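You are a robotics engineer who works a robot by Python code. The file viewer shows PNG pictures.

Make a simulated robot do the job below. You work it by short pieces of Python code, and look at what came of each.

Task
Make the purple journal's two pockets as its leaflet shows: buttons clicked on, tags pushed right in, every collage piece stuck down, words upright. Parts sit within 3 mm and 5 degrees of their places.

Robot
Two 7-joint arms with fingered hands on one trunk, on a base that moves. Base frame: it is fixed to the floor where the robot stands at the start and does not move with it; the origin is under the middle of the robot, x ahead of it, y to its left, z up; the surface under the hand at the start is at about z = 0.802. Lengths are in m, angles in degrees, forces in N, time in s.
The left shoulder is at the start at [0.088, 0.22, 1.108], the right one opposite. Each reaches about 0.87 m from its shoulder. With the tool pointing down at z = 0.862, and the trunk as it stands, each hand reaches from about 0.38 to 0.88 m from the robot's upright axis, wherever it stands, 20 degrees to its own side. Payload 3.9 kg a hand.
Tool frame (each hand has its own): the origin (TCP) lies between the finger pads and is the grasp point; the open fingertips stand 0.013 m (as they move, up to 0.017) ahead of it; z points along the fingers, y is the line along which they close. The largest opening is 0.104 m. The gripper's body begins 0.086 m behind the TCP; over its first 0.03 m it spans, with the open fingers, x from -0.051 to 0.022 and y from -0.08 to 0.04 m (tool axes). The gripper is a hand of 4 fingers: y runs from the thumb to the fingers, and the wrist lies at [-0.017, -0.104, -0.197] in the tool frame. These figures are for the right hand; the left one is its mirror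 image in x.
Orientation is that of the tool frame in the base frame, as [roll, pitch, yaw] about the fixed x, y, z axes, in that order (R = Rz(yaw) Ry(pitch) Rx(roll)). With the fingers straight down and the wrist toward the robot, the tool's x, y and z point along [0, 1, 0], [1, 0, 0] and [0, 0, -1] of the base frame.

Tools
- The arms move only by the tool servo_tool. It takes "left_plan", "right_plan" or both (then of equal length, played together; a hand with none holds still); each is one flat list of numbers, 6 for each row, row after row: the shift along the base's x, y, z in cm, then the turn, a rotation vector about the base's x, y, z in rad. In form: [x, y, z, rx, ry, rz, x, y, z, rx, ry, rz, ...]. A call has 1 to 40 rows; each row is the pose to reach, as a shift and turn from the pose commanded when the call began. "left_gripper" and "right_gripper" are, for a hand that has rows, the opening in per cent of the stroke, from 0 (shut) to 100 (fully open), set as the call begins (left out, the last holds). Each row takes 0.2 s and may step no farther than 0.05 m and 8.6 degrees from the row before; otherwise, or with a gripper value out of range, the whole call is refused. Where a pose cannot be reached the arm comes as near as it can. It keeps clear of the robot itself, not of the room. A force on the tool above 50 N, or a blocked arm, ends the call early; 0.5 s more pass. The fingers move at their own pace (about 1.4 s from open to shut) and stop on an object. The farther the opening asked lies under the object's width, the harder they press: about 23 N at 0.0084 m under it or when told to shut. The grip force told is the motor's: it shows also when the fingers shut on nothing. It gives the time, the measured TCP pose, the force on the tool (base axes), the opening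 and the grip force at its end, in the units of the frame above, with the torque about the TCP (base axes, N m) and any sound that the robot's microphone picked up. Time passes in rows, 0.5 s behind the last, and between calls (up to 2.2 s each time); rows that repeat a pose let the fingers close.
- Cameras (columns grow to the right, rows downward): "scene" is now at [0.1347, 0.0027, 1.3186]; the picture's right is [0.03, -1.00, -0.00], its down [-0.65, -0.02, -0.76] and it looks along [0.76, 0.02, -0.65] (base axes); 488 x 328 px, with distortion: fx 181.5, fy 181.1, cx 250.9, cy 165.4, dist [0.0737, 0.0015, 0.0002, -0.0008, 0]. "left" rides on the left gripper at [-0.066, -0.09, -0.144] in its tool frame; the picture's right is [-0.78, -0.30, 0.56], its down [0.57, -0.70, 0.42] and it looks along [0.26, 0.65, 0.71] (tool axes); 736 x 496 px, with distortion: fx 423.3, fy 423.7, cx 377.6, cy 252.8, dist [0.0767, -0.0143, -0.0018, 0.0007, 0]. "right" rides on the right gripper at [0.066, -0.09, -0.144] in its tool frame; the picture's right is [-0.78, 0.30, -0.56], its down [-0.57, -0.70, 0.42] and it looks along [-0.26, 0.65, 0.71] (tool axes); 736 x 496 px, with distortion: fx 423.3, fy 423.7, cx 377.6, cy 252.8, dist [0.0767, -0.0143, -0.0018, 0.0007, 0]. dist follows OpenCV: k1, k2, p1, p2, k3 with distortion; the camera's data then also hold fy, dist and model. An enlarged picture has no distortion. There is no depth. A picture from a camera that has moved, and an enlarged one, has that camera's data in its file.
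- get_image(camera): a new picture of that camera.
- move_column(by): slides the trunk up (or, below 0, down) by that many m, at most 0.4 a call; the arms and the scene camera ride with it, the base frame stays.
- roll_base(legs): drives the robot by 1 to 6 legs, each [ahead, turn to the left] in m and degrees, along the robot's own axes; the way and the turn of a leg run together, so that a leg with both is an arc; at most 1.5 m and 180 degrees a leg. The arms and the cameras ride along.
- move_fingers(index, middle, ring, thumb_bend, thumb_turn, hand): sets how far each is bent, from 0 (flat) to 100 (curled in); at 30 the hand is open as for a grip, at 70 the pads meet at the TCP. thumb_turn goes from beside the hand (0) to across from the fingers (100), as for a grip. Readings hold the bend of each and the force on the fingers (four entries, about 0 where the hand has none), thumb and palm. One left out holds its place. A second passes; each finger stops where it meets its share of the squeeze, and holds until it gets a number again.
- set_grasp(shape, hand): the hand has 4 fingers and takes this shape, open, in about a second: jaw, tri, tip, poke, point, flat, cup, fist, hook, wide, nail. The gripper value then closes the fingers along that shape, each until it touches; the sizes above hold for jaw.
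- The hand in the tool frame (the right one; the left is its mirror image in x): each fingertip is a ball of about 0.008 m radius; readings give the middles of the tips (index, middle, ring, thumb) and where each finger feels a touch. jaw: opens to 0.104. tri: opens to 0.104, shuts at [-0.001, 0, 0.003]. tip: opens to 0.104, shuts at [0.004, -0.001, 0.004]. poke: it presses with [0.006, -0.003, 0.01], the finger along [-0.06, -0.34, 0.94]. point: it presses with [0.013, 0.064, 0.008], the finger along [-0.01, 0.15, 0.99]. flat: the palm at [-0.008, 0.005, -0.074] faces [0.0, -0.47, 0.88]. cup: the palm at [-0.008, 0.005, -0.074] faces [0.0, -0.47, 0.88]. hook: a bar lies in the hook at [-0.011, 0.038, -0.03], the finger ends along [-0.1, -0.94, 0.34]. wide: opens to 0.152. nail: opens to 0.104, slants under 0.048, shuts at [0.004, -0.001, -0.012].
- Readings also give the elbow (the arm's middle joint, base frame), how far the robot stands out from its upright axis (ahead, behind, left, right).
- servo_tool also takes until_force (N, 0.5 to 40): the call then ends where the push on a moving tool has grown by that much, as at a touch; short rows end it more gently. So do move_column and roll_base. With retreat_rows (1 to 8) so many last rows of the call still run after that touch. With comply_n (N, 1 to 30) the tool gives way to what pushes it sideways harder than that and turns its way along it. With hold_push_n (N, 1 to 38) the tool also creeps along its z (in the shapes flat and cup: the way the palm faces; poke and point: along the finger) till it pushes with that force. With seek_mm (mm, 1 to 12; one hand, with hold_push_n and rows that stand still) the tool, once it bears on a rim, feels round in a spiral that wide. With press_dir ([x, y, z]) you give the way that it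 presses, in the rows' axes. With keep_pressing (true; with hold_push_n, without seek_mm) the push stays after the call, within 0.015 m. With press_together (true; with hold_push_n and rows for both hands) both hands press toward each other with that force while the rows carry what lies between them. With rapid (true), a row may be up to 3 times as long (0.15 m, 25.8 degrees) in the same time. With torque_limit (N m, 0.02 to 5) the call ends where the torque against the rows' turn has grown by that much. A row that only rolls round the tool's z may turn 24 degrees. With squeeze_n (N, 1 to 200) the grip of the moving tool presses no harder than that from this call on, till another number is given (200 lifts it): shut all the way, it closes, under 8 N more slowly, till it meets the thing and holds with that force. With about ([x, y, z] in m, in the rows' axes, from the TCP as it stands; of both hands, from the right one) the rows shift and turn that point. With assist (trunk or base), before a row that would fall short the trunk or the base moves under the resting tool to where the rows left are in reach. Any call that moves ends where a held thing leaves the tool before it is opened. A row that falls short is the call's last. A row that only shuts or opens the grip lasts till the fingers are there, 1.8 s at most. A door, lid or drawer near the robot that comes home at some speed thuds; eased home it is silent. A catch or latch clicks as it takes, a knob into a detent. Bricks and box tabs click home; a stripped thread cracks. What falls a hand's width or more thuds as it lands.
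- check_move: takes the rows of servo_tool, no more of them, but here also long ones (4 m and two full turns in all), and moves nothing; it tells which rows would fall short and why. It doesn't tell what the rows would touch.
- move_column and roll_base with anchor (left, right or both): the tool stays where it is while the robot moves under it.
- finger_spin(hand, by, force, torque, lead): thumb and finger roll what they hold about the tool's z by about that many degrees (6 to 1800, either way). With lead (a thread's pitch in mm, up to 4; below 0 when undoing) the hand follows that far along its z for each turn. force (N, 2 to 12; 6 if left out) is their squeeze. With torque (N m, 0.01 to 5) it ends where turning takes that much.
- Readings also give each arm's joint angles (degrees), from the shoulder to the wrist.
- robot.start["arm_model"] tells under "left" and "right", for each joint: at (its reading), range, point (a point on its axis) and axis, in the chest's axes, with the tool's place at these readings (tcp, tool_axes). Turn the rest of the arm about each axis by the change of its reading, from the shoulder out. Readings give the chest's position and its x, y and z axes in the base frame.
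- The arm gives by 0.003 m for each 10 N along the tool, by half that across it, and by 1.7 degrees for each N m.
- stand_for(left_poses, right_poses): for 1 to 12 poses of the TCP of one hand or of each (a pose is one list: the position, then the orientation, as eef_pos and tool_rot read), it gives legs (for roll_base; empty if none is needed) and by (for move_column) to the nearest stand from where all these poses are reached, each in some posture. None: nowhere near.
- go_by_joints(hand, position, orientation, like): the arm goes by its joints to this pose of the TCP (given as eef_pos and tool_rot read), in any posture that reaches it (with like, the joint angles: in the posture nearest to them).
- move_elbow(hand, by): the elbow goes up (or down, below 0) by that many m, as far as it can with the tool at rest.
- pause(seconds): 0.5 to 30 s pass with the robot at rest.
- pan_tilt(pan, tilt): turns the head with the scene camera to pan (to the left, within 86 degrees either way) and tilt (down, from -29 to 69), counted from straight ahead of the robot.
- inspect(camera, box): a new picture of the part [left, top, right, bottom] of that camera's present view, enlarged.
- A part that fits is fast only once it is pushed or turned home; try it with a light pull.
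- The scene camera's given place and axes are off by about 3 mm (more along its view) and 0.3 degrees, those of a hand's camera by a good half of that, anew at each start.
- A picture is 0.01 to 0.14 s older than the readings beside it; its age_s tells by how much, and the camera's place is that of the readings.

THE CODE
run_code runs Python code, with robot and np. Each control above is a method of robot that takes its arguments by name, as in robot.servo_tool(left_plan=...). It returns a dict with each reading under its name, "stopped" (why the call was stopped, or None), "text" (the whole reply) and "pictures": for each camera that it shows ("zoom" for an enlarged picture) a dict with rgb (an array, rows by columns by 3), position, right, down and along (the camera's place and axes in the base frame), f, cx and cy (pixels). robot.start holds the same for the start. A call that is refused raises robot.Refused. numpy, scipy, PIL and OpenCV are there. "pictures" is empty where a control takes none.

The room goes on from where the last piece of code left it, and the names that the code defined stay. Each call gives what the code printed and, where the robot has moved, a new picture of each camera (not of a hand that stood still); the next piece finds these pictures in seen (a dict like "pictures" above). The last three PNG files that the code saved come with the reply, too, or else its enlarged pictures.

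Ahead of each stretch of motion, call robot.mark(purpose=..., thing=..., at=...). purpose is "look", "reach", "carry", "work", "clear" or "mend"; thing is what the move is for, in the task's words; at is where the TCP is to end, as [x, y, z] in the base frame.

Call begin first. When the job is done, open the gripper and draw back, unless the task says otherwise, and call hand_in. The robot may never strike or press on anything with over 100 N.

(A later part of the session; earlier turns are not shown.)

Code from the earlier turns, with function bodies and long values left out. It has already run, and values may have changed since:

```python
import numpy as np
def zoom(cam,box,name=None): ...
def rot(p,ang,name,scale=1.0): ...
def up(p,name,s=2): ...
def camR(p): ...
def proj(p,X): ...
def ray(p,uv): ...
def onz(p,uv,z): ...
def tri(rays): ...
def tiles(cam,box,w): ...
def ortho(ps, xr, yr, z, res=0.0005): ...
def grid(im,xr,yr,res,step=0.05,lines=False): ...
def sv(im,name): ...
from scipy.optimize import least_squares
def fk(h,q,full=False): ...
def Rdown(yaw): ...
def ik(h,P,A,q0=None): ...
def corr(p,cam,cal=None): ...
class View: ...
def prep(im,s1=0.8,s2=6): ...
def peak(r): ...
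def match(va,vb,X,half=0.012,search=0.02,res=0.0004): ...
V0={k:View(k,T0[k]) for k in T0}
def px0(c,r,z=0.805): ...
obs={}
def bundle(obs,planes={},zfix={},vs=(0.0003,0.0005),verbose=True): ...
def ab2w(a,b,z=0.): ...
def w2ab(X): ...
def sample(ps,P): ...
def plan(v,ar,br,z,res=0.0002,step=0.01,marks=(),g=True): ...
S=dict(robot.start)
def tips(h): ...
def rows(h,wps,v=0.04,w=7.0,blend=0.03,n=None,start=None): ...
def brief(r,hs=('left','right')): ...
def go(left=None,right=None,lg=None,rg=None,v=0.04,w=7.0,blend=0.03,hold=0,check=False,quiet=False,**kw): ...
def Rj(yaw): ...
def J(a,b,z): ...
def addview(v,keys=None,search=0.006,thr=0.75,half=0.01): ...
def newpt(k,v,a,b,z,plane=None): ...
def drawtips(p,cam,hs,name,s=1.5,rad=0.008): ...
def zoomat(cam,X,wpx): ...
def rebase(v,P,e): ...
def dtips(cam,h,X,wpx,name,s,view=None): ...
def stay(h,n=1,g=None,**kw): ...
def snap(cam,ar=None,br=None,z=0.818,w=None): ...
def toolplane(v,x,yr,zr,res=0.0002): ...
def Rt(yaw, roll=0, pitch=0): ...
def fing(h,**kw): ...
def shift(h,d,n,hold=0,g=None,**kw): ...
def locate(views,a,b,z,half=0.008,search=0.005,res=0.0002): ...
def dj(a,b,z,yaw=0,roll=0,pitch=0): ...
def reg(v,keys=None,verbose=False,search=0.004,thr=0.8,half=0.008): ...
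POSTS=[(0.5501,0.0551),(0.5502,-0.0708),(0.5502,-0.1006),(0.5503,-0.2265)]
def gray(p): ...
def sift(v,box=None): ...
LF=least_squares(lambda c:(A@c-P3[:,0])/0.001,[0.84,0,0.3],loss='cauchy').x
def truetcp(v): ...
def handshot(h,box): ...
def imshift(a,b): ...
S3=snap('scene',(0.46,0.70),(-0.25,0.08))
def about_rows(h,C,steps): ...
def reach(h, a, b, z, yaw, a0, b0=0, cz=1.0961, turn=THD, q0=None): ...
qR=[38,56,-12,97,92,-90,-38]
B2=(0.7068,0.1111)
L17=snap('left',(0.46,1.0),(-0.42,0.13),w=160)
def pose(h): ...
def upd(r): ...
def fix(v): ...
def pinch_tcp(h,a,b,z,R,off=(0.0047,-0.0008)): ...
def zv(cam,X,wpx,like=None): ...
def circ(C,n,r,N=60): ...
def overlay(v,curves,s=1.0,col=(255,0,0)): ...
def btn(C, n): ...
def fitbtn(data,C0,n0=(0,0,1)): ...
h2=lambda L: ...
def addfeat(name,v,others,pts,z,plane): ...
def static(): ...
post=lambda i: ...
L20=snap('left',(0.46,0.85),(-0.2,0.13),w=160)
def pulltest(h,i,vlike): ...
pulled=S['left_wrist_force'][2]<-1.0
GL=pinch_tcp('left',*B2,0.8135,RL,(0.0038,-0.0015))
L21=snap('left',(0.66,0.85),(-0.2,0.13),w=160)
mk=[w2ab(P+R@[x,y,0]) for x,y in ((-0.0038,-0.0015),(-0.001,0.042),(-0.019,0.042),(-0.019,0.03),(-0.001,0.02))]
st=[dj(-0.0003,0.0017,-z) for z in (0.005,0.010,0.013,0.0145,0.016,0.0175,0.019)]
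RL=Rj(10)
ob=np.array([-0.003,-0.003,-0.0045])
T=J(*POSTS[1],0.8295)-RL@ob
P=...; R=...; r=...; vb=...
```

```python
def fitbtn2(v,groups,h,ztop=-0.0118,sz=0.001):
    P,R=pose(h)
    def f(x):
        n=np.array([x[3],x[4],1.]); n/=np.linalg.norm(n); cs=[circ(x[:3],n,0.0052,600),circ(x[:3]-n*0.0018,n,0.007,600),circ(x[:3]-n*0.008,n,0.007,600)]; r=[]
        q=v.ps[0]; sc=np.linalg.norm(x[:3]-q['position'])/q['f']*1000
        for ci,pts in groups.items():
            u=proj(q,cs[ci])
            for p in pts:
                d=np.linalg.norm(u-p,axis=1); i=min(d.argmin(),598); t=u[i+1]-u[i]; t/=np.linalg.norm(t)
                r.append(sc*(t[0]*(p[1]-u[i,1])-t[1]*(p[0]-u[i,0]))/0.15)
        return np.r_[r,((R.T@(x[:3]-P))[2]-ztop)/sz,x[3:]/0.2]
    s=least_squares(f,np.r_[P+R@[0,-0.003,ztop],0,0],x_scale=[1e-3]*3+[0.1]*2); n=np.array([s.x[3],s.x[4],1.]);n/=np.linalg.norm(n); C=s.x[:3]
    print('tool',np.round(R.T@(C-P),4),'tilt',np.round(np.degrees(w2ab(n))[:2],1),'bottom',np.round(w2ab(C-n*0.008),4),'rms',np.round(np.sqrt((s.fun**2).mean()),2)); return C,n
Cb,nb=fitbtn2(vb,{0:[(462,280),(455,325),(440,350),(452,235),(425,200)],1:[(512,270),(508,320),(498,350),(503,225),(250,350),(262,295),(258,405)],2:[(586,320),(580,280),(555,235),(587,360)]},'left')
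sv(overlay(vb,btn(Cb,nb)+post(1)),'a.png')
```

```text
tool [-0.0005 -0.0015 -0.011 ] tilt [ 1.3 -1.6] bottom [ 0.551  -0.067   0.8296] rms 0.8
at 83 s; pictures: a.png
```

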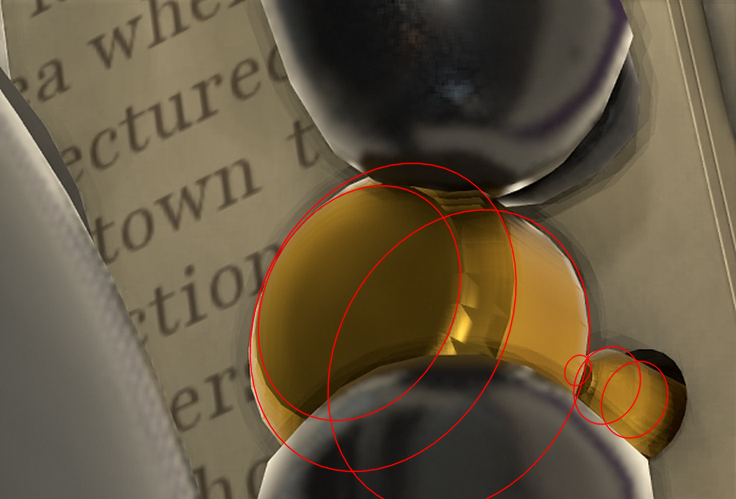

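```python
robot.mark(purpose='work',thing='button',at=[float(x) for x in J(0.552,-0.07,0.818)])
st=[dj(-0.0006*f,-0.0035*f,-z) for z,f in ((0,0.7),(0.001,1),(0.0025,1),(0.004,1),(0.0055,1),(0.007,1),(0.0085,1),(0.01,1),(0.0115,1),(0.013,1))]
r=upd(robot.servo_tool(left_plan=about_rows('left',pose('left')[0],st),until_force=3)); brief(r,['left']); print(S['left_fingertips'])
L23=snap('left',(0.46,0.85),(-0.3,0.05),w=160); reg(L23); fix(L23)
C=J(*POSTS[1],0.8288)
vb=zv('left',C,80,L23)
sv(overlay(vb,btn(C,[0,0,1])),'a.png')
```

```text
left ab [ 0.5532 -0.0707  0.8159] rot [179.9, 0.0, 112.0] F [-0.9, -0.6, 0.7] gap 0.007 gf 3.9 ff [2.6, 0.1, 0.0, 0.0, 3.4, 0.0]
STOPPED: stopped in row 10 (left hand): the force on the tool changed by as much as was asked; the commanded pose now lies on the row's line, as far along as the tool got
  > left_touch: [[-0.0039, 0.0042, -0.0108], -, -, [-0.0005, -0.0076, -0.0132]]
  > left joints allow a turn about the tool's z of: [260.0, -20.0]
  > stopped in row 10 (left hand): the force on the tool changed by as much as was asked; the commanded pose now lies on the row's line, as far along as the tool got
[[-0.0081, 0.0083, -0.0117], [0.011, -0.0027, -0.0522], [0.0307, -0.0066, -0.0604], [0.001, -0.0153, -0.0138]]
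left n 9 extra [-0.91 -0.47 -0.52] [-0.15 -0.07 -0.06] rms mrad 1.22
left true [ 0.553  -0.0701  0.8169] minus reading [-0.2  0.6  1. ]
at 86 s; pictures: scene, left, a.png
```

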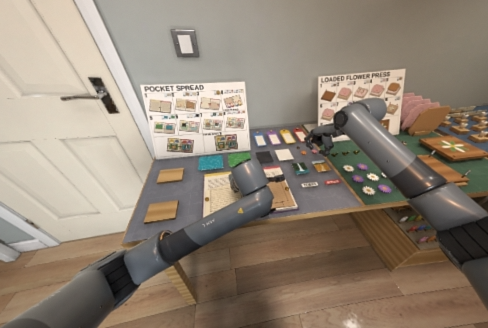

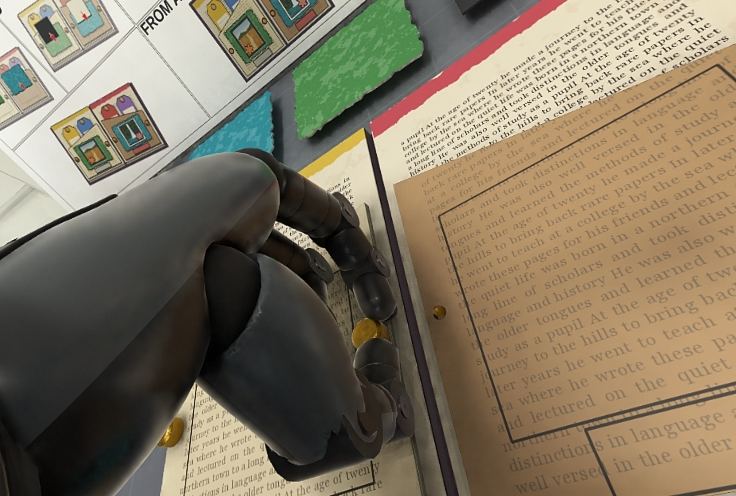

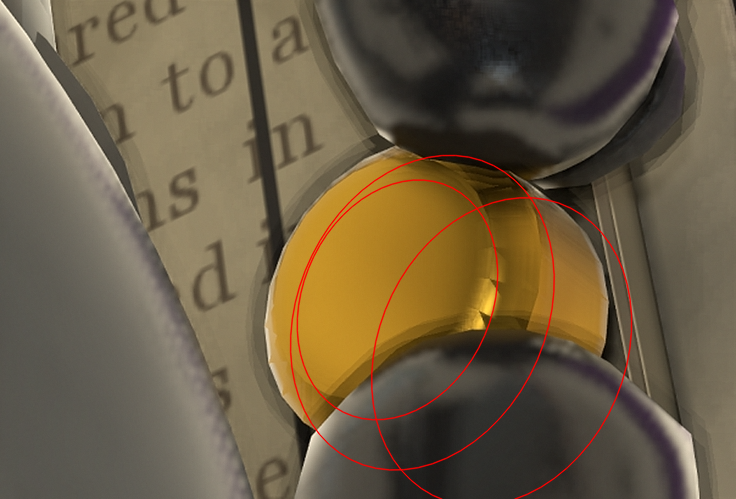

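```python
Cb,nb=fitbtn2(vb,{0:[(497,260),(490,305),(470,330),(488,215),(460,180)],1:[(541,250),(535,300),(527,330),(533,205),(267,320),(275,270),(275,375)],2:[(607,300),(600,255),(570,210),(606,340)]},'left',-0.013,0.0015)
sv(overlay(vb,btn(Cb,nb)+post(1)),'a.png')
```

```text
tool [ 0.0002 -0.0013 -0.0114] tilt [-1.  -6.8] bottom [ 0.5519 -0.0692  0.8204] rms 1.15
at 86 s; pictures: a.png
```

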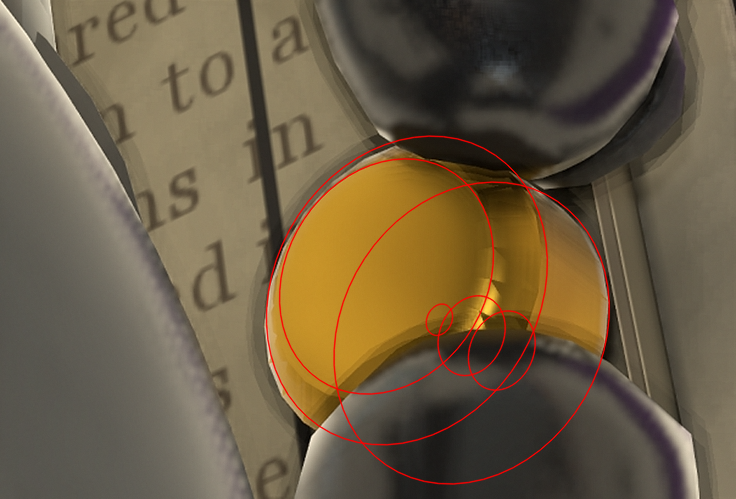

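```python
r=shift('left',dj(-0.0004,-0.0004,-0.004),4,until_force=6); print(S['left_fingertips'])
L23=snap('left',(0.46,0.85),(-0.3,0.05),w=160); reg(L23); fix(L23)
vb=zv('left',C,80,L23)
sv(overlay(vb,btn(C,[0,0,1])),'a.png')
```

```text
left ab [ 0.5512 -0.0703  0.8152] rot [179.8, 0.1, 112.0] F [-0.3, 0.7, 5.1] gap 0.0079 gf 3.9 ff [5.0, 0.0, 0.1, 0.0, 6.8, 0.1]
  > left_touch: [[-0.0037, 0.005, -0.009], -, -, [-0.0008, -0.009, -0.0095]]
  > left joints allow a turn about the tool's z of: [260.0, -20.0]
[[-0.0081, 0.0083, -0.0117], [0.0106, -0.0034, -0.0526], [0.0307, -0.0066, -0.0604], [-0.0009, -0.0148, -0.0139]]
left n 10 extra [-0.6  -2.25  0.45] [-0.19 -0.07 -0.01] rms mrad 1.06
left true [ 0.5528 -0.0702  0.8161] minus reading [1.6 0.1 0.9]
at 87 s; pictures: scene, a.png
```

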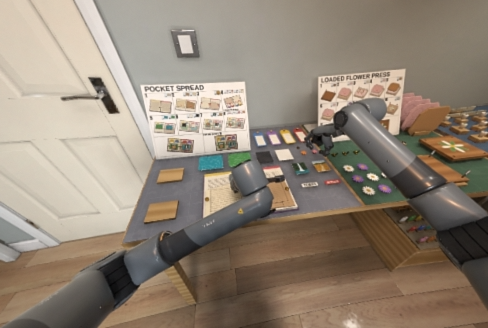

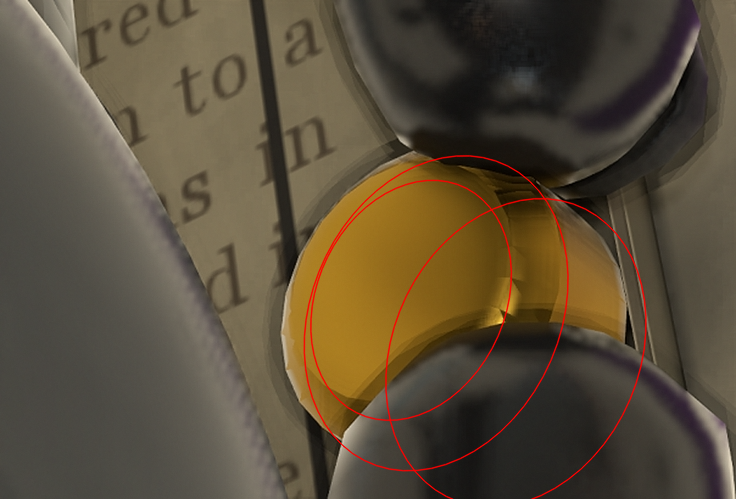

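```python
r=upd(robot.servo_tool(left_plan=[0,0,0.1,0,0,0, 0,0,0.2,0,0,0, 0,0,0.7,0,0,0, 0,0,1.3,0,0,0, 0,0,1.6,0,0,0],left_gripper=21)); brief(r,['left']); print(S['left_fingertips'])
L24=snap('left',(0.46,0.85),(-0.3,0.05),w=160); reg(L24); fix(L24)
vb=zv('left',C,80,L24)
sv(np.hstack([vb.raw[0]['rgb'],overlay(vb,btn(C,[0,0,1]))]),'a.png')
vs_=zv('scene',C,30,S3); sv(overlay(vs_,btn(C,[0,0,1]),2),'b.png')
```

```text
left ab [ 0.5534 -0.0693  0.8268] rot [179.9, 0.0, 112.0] F [-0.2, -0.3, 0.7] gap 0.0215 gf 0.1 ff [0.1, 0.1, 0.0, 0.1, 0.0, 0.1]
  > left joints allow a turn about the tool's z of: [260.0, -10.0]
[[-0.0085, 0.0175, -0.0125], [0.0107, -0.0035, -0.0474], [0.0309, -0.0065, -0.0549], [-0.0007, -0.0199, -0.0122]]
left n 11 extra [-0.36 -1.66 -1.55] [-0.27 -0.1   0.05] rms mrad 0.92
left true [ 0.5532 -0.0698  0.8288] minus reading [-0.3 -0.4  2. ]
at 88 s; pictures: scene, left, a.png, b.png
```

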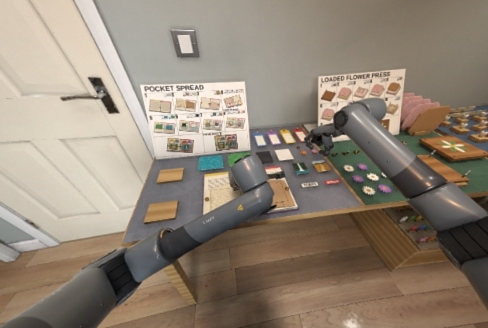

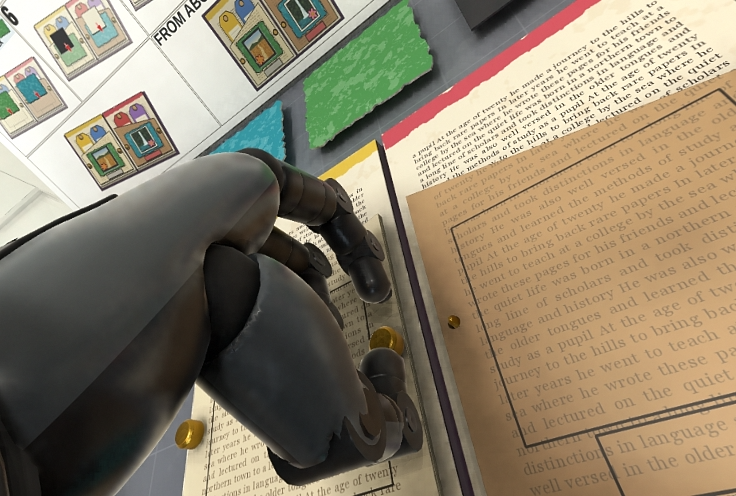

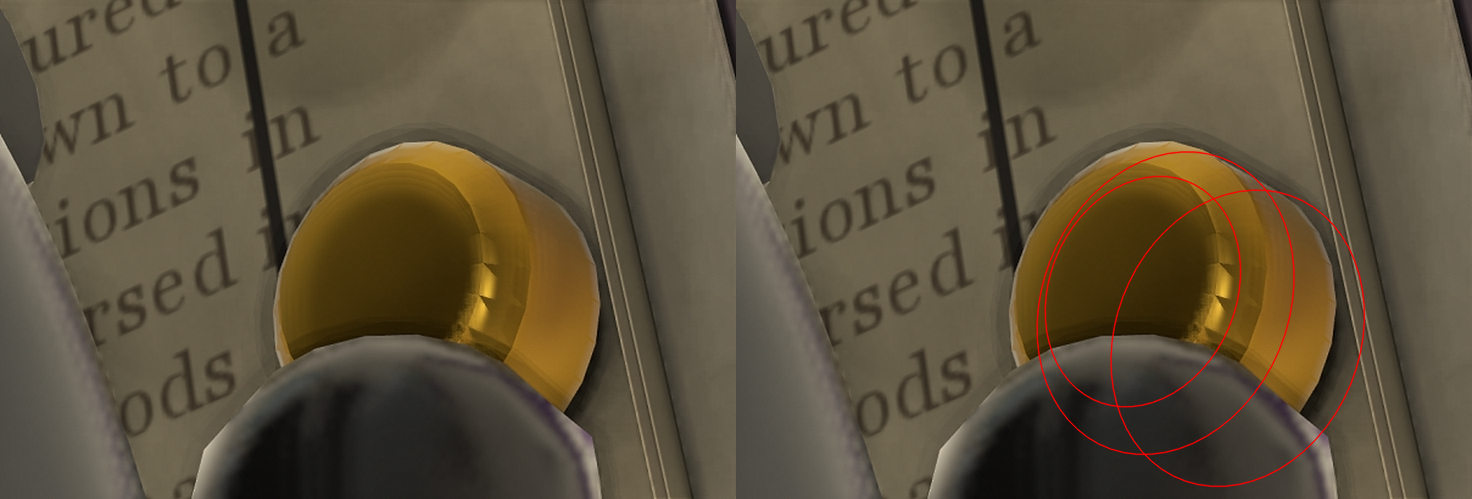

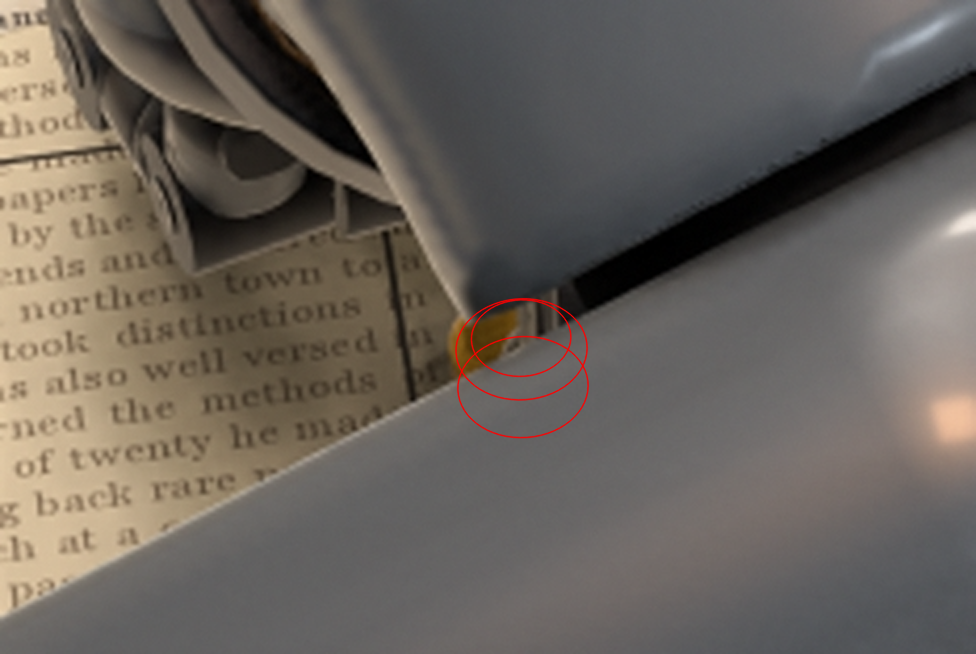

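```python
st=[dj(-0.008,0.002,0.002),dj(-0.018,0.004,0.002),dj(-0.022,0.0047,0.0)]+[dj(-0.022,0.0047,-z) for z in (0.0015,0.003,0.0045,0.006,0.0075,0.009)]
r=upd(robot.servo_tool(left_plan=about_rows('left',pose('left')[0],st),until_force=7)); brief(r,['left']); print(S['left_fingertips'])
L25=snap('left',(0.46,0.85),(-0.3,0.05),w=160); reg(L25); fix(L25)
vb=zv('left',C,100,L25)
sv(np.hstack([vb.raw[0]['rgb'],overlay(vb,btn(C,[0,0,1]))]),'a.png')
```

```text
left ab [ 0.5316 -0.064   0.8248] rot [179.7, 0.1, 112.0] F [-1.3, -0.3, 3.9] gap 0.0215 gf 0.0 ff [3.5, 0.0, 0.0, 0.0, 0.0, 0.0]
STOPPED: stopped in row 9 (left hand): the force on the tool changed by as much as was asked; the commanded pose now lies on the row's line, as far along as the tool got
  > left_touch: [[-0.0091, 0.0158, -0.0041], -, -, -]
  > left joints allow a turn about the tool's z of: [270.0, -10.0]
  > heard: snap
  > stopped in row 9 (left hand): the force on the tool changed by as much as was asked; the commanded pose now lies on the row's line, as far along as the tool got
[[-0.0083, 0.0179, -0.0124], [0.0106, -0.0038, -0.0462], [0.0295, -0.0079, -0.0542], [-0.001, -0.0194, -0.0126]]
left n 12 extra [ 0.83 -1.4  -1.85] [-0.21 -0.1   0.07] rms mrad 0.87
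left true [ 0.5309 -0.0654  0.8263] minus reading [-0.7 -1.4  1.5]
at 91 s; pictures: scene, left, a.png
```

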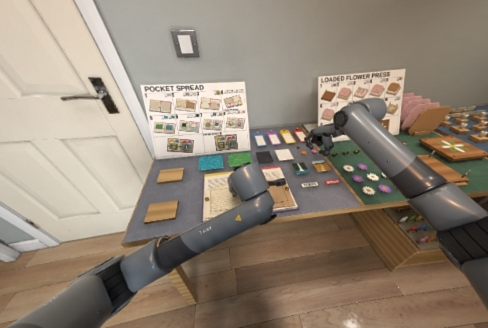

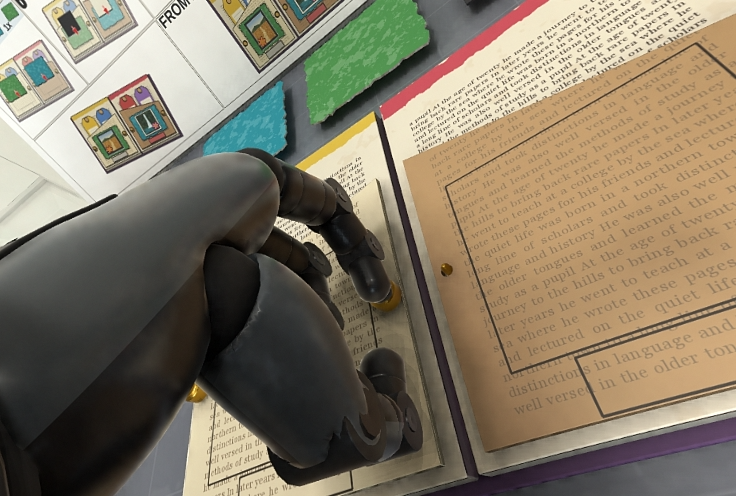

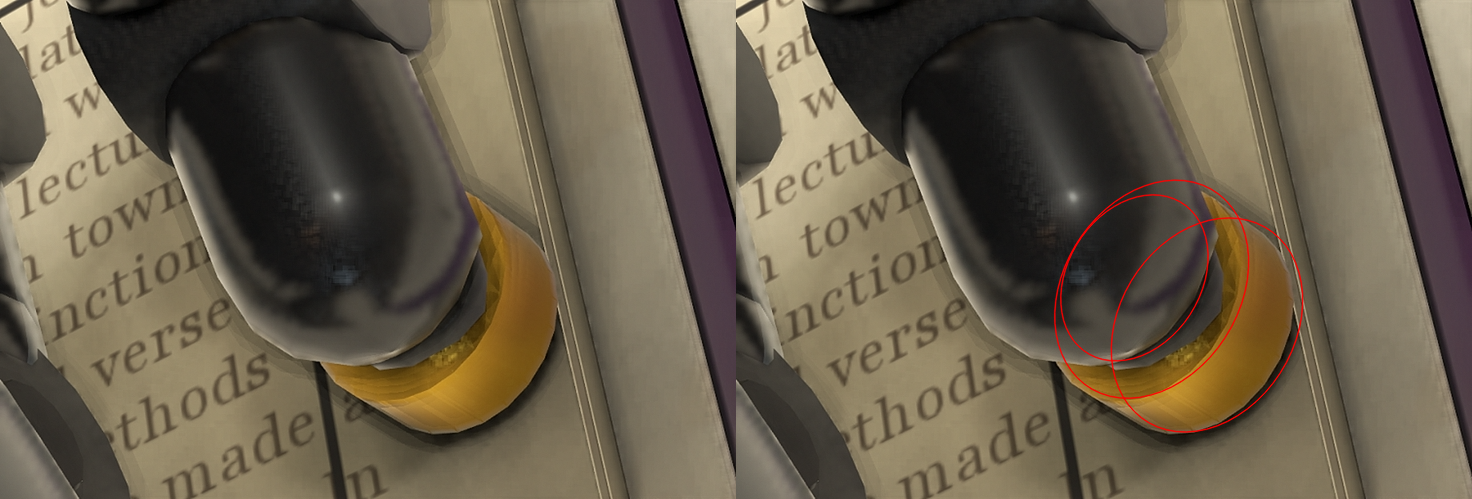

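```python
def leaf(v,br,sr,res):
    # s = distance up the slope
    t=np.arctan(LF[2]); Sg,B=np.meshgrid(sr[1]-np.arange(int((sr[1]-sr[0])/res))*res,br[1]-np.arange(int((br[1]-br[0])/res))*res,indexing='ij')
    zz=Sg*np.cos(t); A=LF[0]+LF[1]*B+LF[2]*zz
    P=ab2w(A,B,0); P[...,2]=0.802+zz
    return sample(v.ps,P)
sv(leaf(V0['left'],(-0.14,0.06),(0.0,0.27),0.0003),'a.png')
p=robot.get_image(camera='left')['pictures']['left']
Lz=View('left',[p]+tiles('left',[170,0,370,150],110)); rebase(Lz,S['left_eef_pos'],S['left_tool_rot']); Lz.extra=L25.extra.copy()
sv(leaf(Lz,(-0.09,0.03),(0.008,0.095),0.0001),'b.png')
sv(leaf(V0['left'],(-0.09,0.03),(0.008,0.095),0.0001),'c.png')
```

```text
at 91 s; pictures: a.png, b.png, c.png
```

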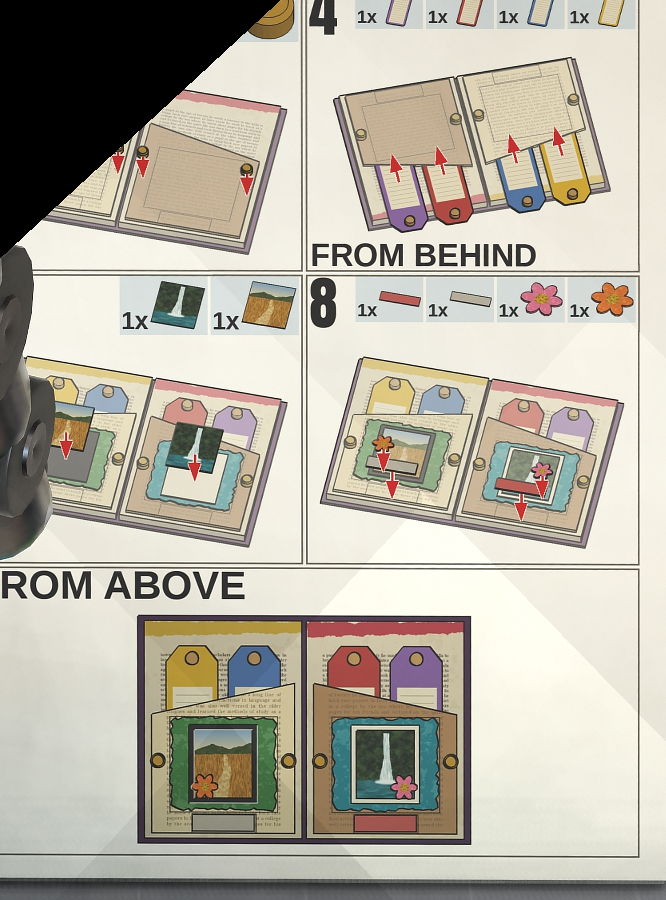

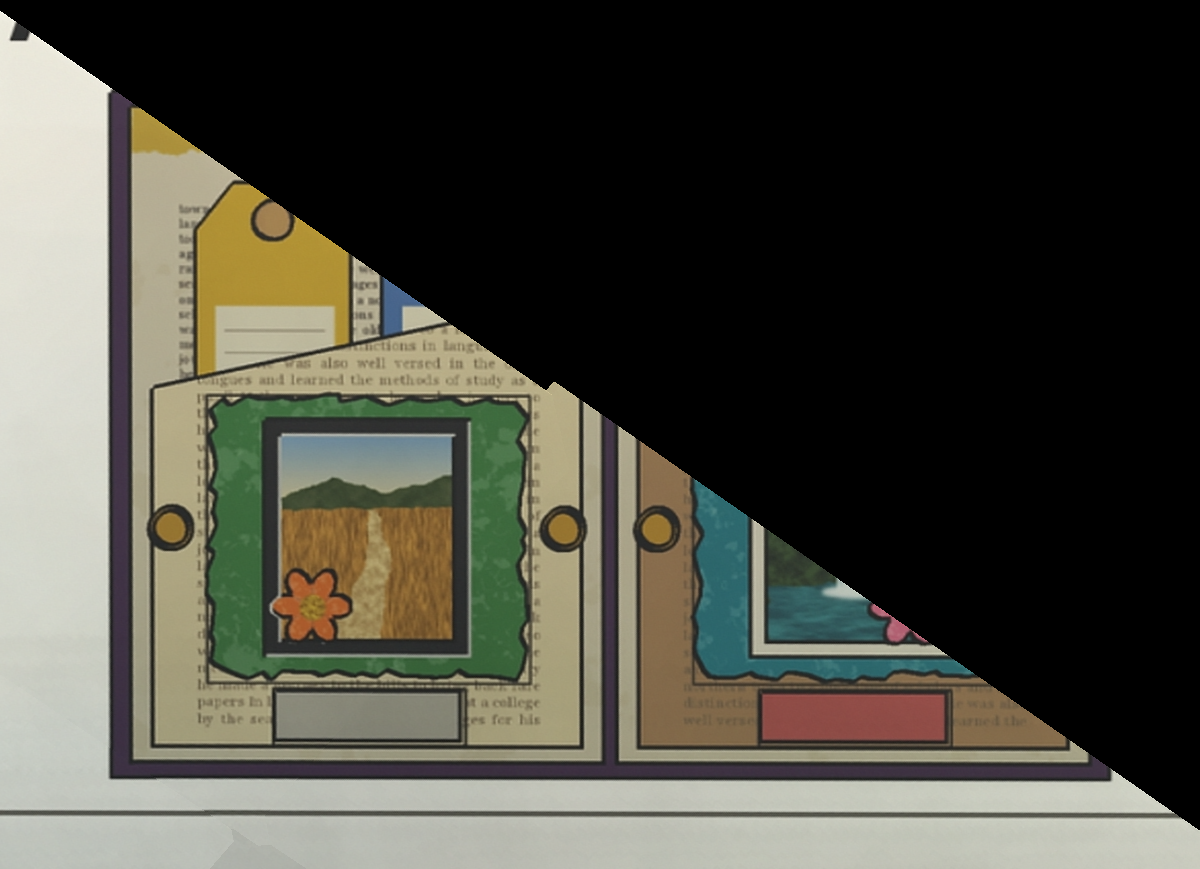

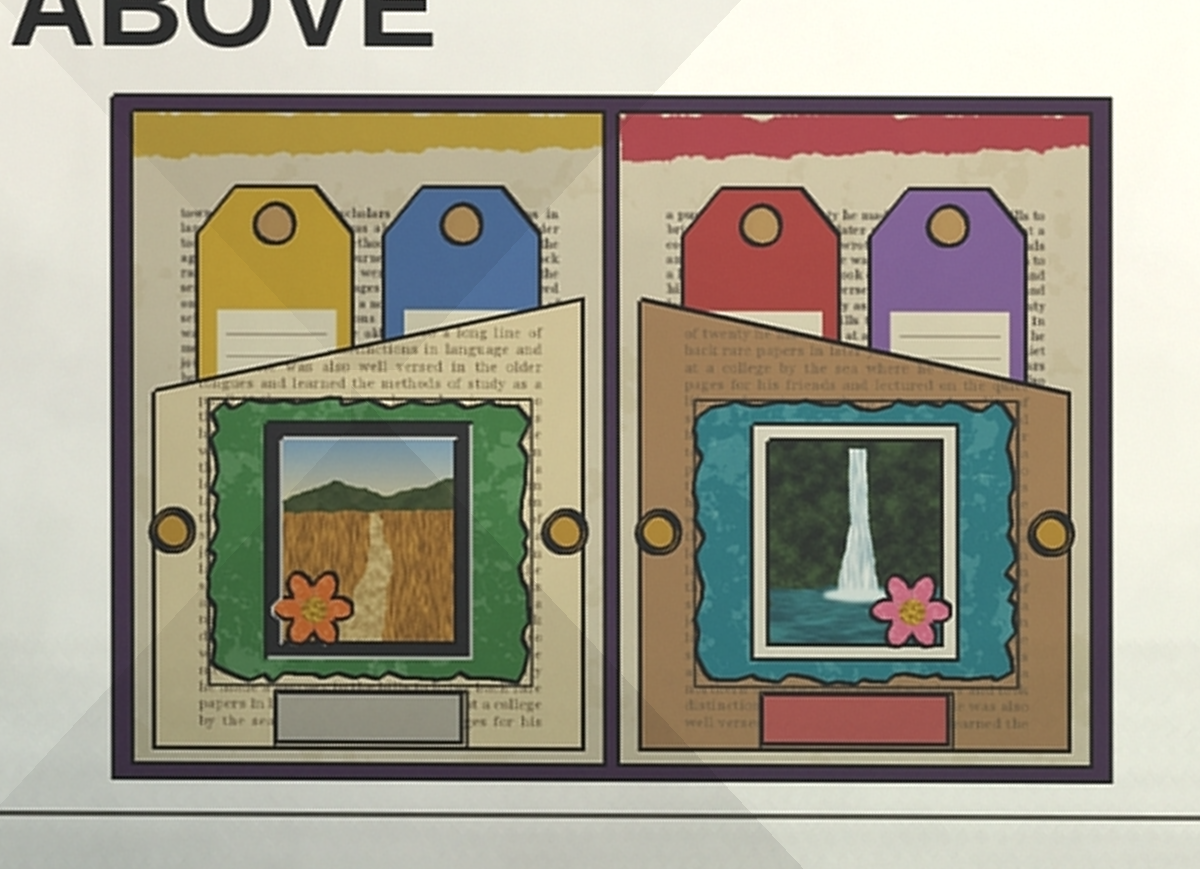

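```python
p=corr(robot.start['pictures']['scene'],'scene')
for nm,uv in (('leg',(190,304)),('leg2',(197,302)),('cabinet',(389,270)),('cab2',(488,243))): print(nm,np.round(w2ab(onz(p,uv,0)),3))
P,R=pose('left'); T=np.array([0.48,0.16,0.93])
robot.mark(purpose='clear',thing='button',at=[float(x) for x in T])
r=go(left=[(P+[0,0,0.04],None),(T,Rdown(-70))],v=0.04); print(S['left_joint angles'],S['stands out'])
S6=snap('scene',(0.46,1.0),(-0.45,0.15))
sv(plan(S6,(0.46,0.72),(-0.26,0.09),0.8206,0.00028,0.02,marks=POSTS),'a.png')
```

```text
leg [0.497 0.268 0.   ]
leg2 [ 0.498  0.229 -0.   ]
cabinet [ 0.476 -0.981  0.   ]
cab2 [ 0.557 -1.752  0.   ]
left ab [0.5026 0.0591 0.9272] rot [179.7, 0.2, 20.1] F [0.6, 0.5, 0.3] gap 0.0229 gf 0.0 ff [0.0, 0.1, 0.1, 0.0, 0.1, 0.0]
  > left joints allow a turn about the tool's z of: [170.0, -160.0]
[24.1, 48.4, -7.2, 128.1, 81.6, -91.6, -16.0] [0.777, 0.235, 0.506, 0.452]
at 95 s; pictures: scene, left, a.png
```

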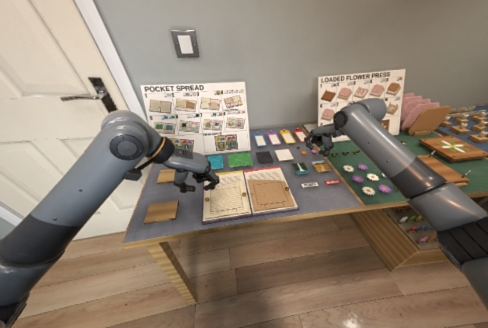

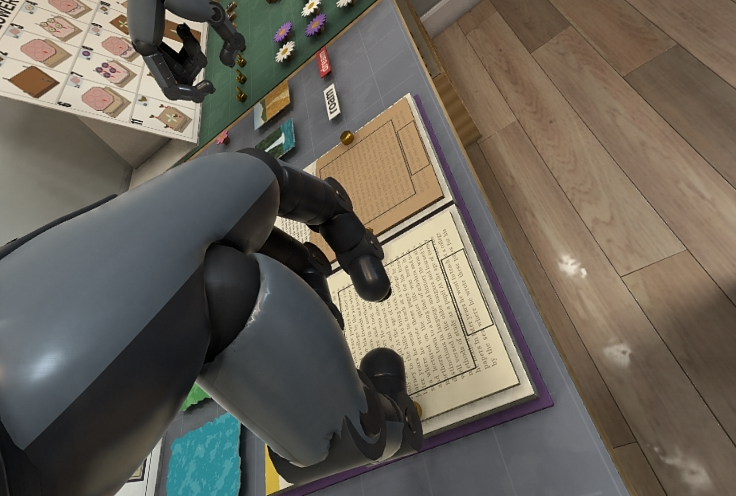

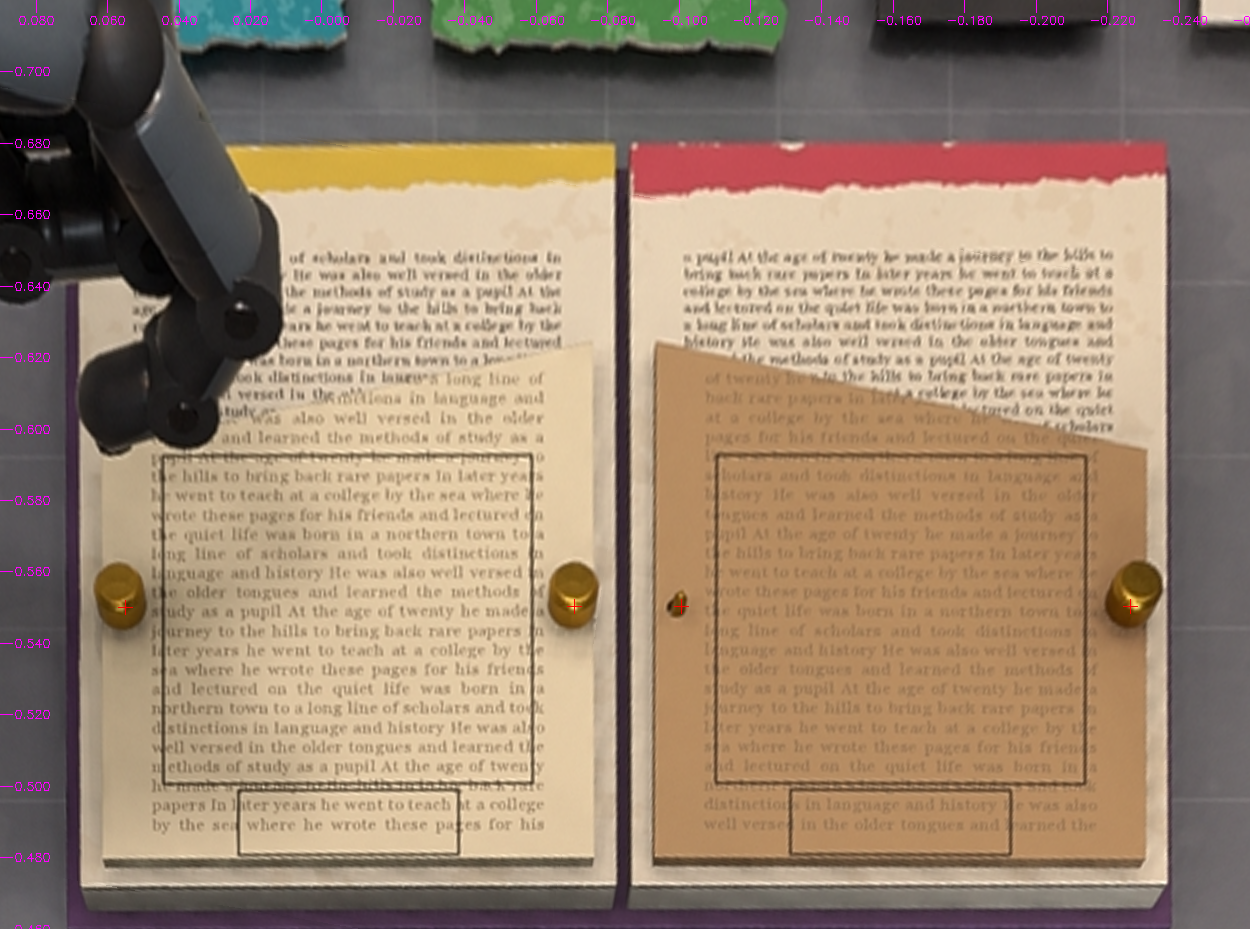

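```python
robot.mark(purpose='reach',thing='button',at=[float(x) for x in J(0.808,-0.363,0.80)])
r=upd(robot.roll_base(legs=[[0.06,11.8]])); brief(r); print(S['robot x, y, heading'],S['chest position'],S['chest axes'],S['stands out'])
S7=snap('scene',(0.46,1.0),(-0.45,0.15)); 
_reg=reg
def reg(v,keys=None,search=0.004,thr=0.8,half=0.008,sig=(0.0008,0.002),quiet=False):
    ms=[]
    p0=v.ps[0]; H,W=p0['rgb'].shape[:2]
    for k in (keys or static()):
        X,o=obs[k]
        if (X-p0['position'])@p0['along']<0.05: continue
        u=proj(p0,X)
        if 'dist' in p0 and not(0<u[0]<W and 0<u[1]<H): continue
        best=None
        def ang(u): 
            a=u.pos-X;b=v.pos-X; return -a@b/np.linalg.norm(a)/np.linalg.norm(b)+(0.1 if u.cam=='scene' else 0)
        for u,nn in sorted(o,key=lambda t:ang(t[0]))[:2]:
            if u is v: continue
            m=match(u,v,u.at(nn,X[2]),half,search,0.0003)
            if m and m[2]>thr and (best is None or m[2]>best[2]): best=m
            if best and best[2]>0.88: break
        if best: ms.append((X,best[1],k))
    v.ms=ms
    if not ms: print('no matches'); return
    Xs=np.array([m[0] for m in ms]);Ns=np.array([m[1] for m in ms]); D=np.linalg.norm(Xs-v.pos,axis=1)[:,None]
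    def f(e):
        v.extra=e; return np.r_[((v.nd(Xs)-Ns)*D/0.00015).ravel(),e[:3]/sig[0],e[3:]/sig[1]]
    s=least_squares(f,v.extra.copy(),x_scale=0.001,loss='cauchy',f_scale=2); f(s.x)
    e=np.linalg.norm((v.nd(Xs)-Ns)*D,axis=1)*1000
    if not quiet: print(v.cam,'n',len(ms),'extra',np.round(v.extra[:3]*1000,2),np.round(np.degrees(v.extra[3:]),2),'median mm',round(float(np.median(e)),2),'outl',[(m[2],round(float(x),1)) for m,x in zip(ms,e) if x>0.6])
reg(S7,search=0.012,sig=(0.005,0.005))
sv(np.hstack([plan(v,(0.75,0.85),(-0.45,-0.33),z,0.0002,0.01) for v,z in ((V0['right'],0.8106),(S7,0.8106))]),'a.png')
```

```text
left ab [0.5416 0.1512 0.9277] rot [-179.9, 0.2, 31.3] F [0.0, -0.2, -0.4] gap 0.0229 gf 0.1 ff [0.0, 0.0, 0.1, 0.0, 0.0, 0.0]
right ab [ 0.782  -0.2369  0.8902] rot [179.7, 0.2, 133.3] F [-0.5, -0.4, -0.1] gap 0.0255 gf 0.0 ff [0.0, 0.1, 0.0, 0.0, 0.1, 0.0]
[0.0659, 0.0033, 11.4] [0.0597, 0.0056, 1.0971] [[0.98, 0.1992, 0.0002], [-0.1992, 0.98, 0.0002], [-0.0002, -0.0003, 1.0]] [0.777, 0.244, 0.506, 0.453]
scene n 4 extra [1.56 0.46 2.64] [-0.04  0.01  0.05] median mm 0.1 outl []
at 97 s; pictures: scene, right, left, a.png
```

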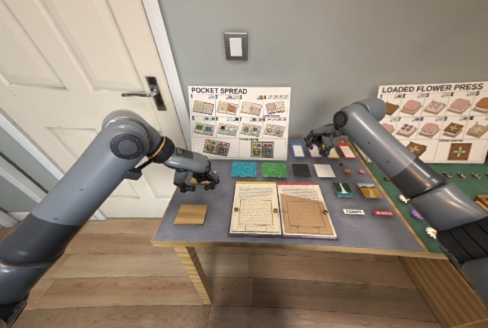

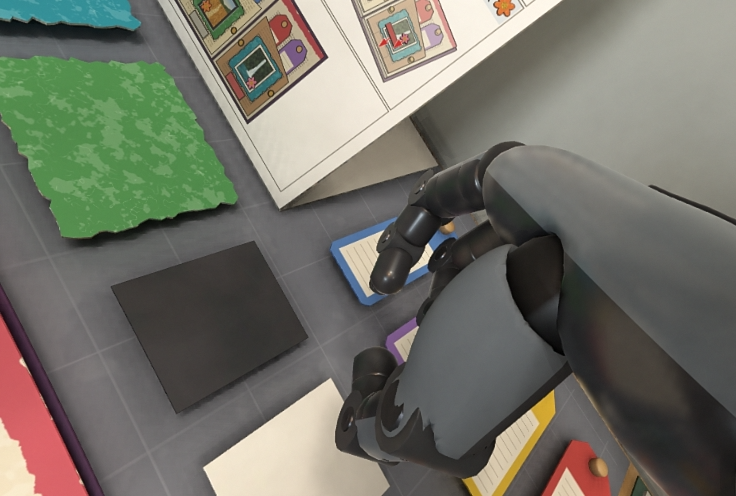

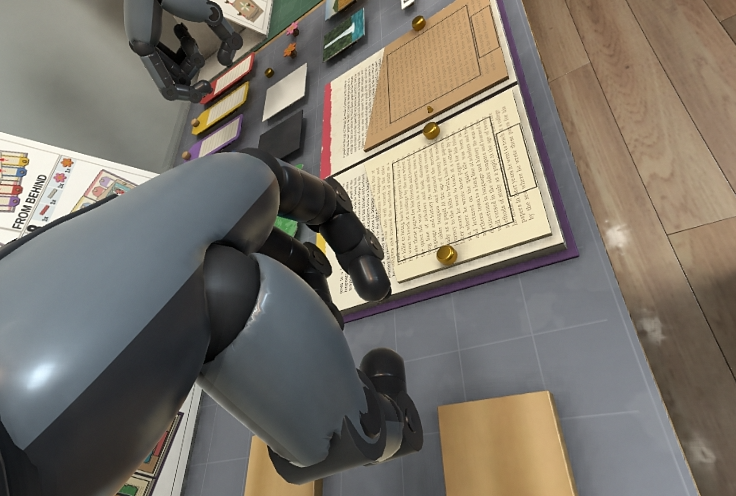

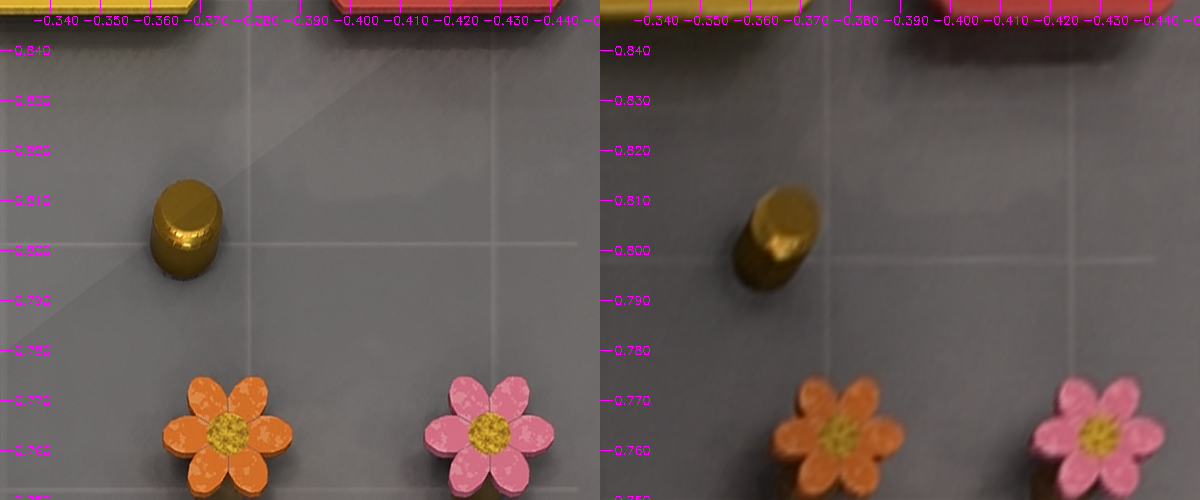

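```python
B4=(0.8088,-0.3676)
for y in (45,50,55):
    RG=Rj(y); G=pinch_tcp('right',*B4,0.798,RG,(0.0035,-0.0015))
    go(right=[(G+[0,0,0.05],RG),(G,RG)],check=True)
    print(reach('right',*w2ab(G),y,0.0596,-0.0067,1.097,11.5,qR))
R14=snap('right',(0.66,1.0),(-0.45,0.1),w=160); reg(R14,search=0.006,sig=(0.003,0.003)); fix(R14)
L26=snap('left',(0.46,1.0),(-0.45,0.1),w=160); reg(L26,search=0.006,sig=(0.003,0.003)); fix(L26)
sv(plan(R14,(0.70,0.90),(-0.30,0.05),0.814,0.0003,0.02),'a.png')
```

```text
right hand would fall short: row 6, 7, 8 (row 6: the arm is stretched; short by 0.023 m and 1.0 degrees; the last pose is in reach with the trunk moved by -0.1 m; with assist the robot looks for a place from which the rows are in reach)
right fingertips at the last pose, as now bent (base frame): [[0.874, -0.174, 0.81], [0.878, -0.204, 0.844], [0.892, -0.217, 0.852], [0.859, -0.212, 0.811]]
(9, [69, 37, -39, 21, 91, -65, -60])
right hand would fall short: row 5, 6, 7, 8 (row 5: the arm is stretched; short by 0.011 m and 1.0 degrees; no clear posture reaches the last pose from here; it does with the base 0.1 m ahead and 0.0 to the left; it does with the tool turned by [9.0, -29.0, 0.0] degrees about the base axes; with assist the robot looks for a place from which the rows are in reach)
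right fingertips at the last pose, as now bent (base frame): [[0.872, -0.173, 0.81], [0.879, -0.203, 0.844], [0.894, -0.215, 0.852], [0.86, -0.212, 0.811]]
(16, [69, 37, -37, 21, 91, -68, -65])
right hand would fall short: row 5, 6, 7, 8 (row 5: the arm is stretched; short by 0.021 m and 3.0 degrees; no clear posture reaches the last pose from here; it does with the base 0.1 m ahead and 0.0 to the left; it does with the tool turned by [-12.0, -28.0, 0.0] degrees about the base axes; with assist the robot looks for a place from which the rows are in reach)
right fingertips at the last pose, as now bent (base frame): [[0.87, -0.173, 0.81], [0.88, -0.202, 0.844], [0.896, -0.212, 0.852], [0.862, -0.213, 0.811]]
(24, [69, 37, -36, 21, 91, -70, -69])
right n 5 extra [ 0.93 -0.94 -0.45] [-0.13 -0.01  0.08] median mm 0.06 outl []
right true [ 0.7823 -0.2369  0.8913] minus reading [ 0.4 -0.   1.1]
left n 23 extra [-1.17 -2.77  0.68] [-0.09  0.09 -0.03] median mm 0.21 outl [('whiteTR', 1.1), ('qR8', 5.7)]
left true [0.5418 0.1488 0.9288] minus reading [ 0.3 -2.5  1.1]
at 97 s; pictures: scene, a.png
```

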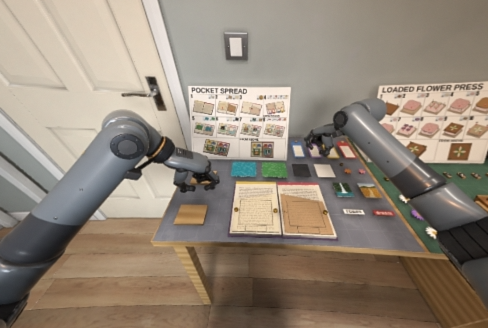

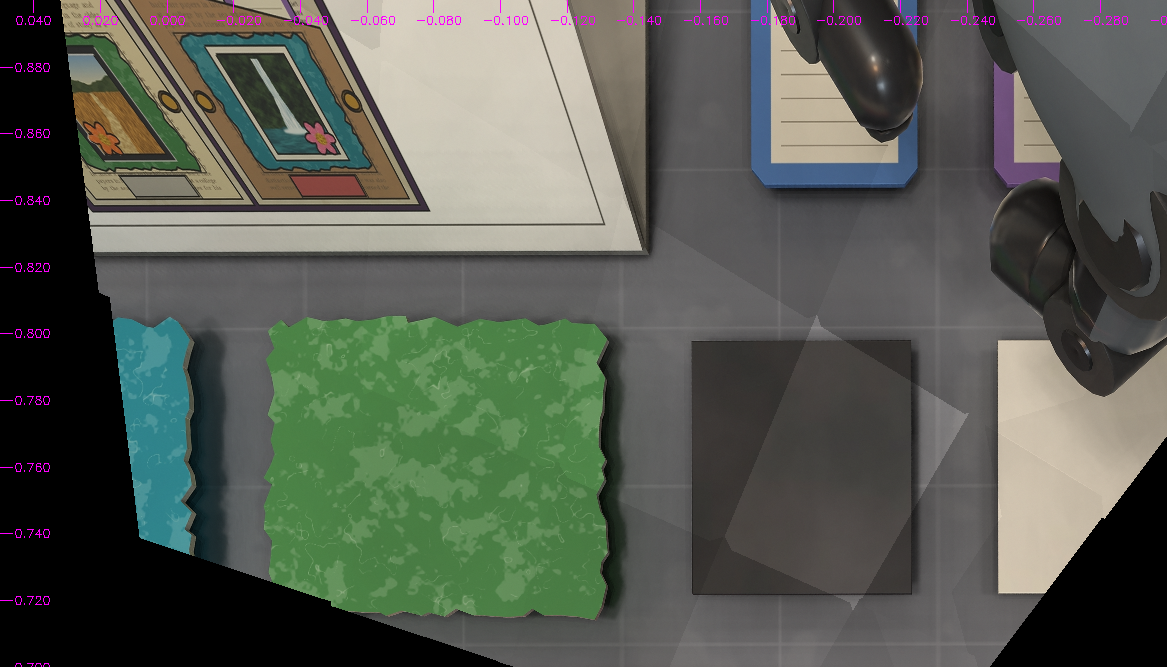

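```python
r=upd(robot.roll_base(legs=[[0.065,0.3]])); print(S['robot x, y, heading'],np.round(w2ab(S['chest position']),4))
RG=Rj(55); G=pinch_tcp('right',*B4,0.8145,RG,(0.0035,-0.0015))
go(right=[(G+[0,0,0.04],RG),(G-[0,0,0.016],RG)],check=True)
```

```text
[0.1261, 0.0189, 11.9] [ 0.13   -0.0072  1.0977]
every row is in reach
right fingertips at the last pose, as now bent (base frame): [[0.868, -0.175, 0.813], [0.877, -0.204, 0.847], [0.893, -0.214, 0.855], [0.859, -0.215, 0.814]]
at 98 s; pictures: scene, right, left
```

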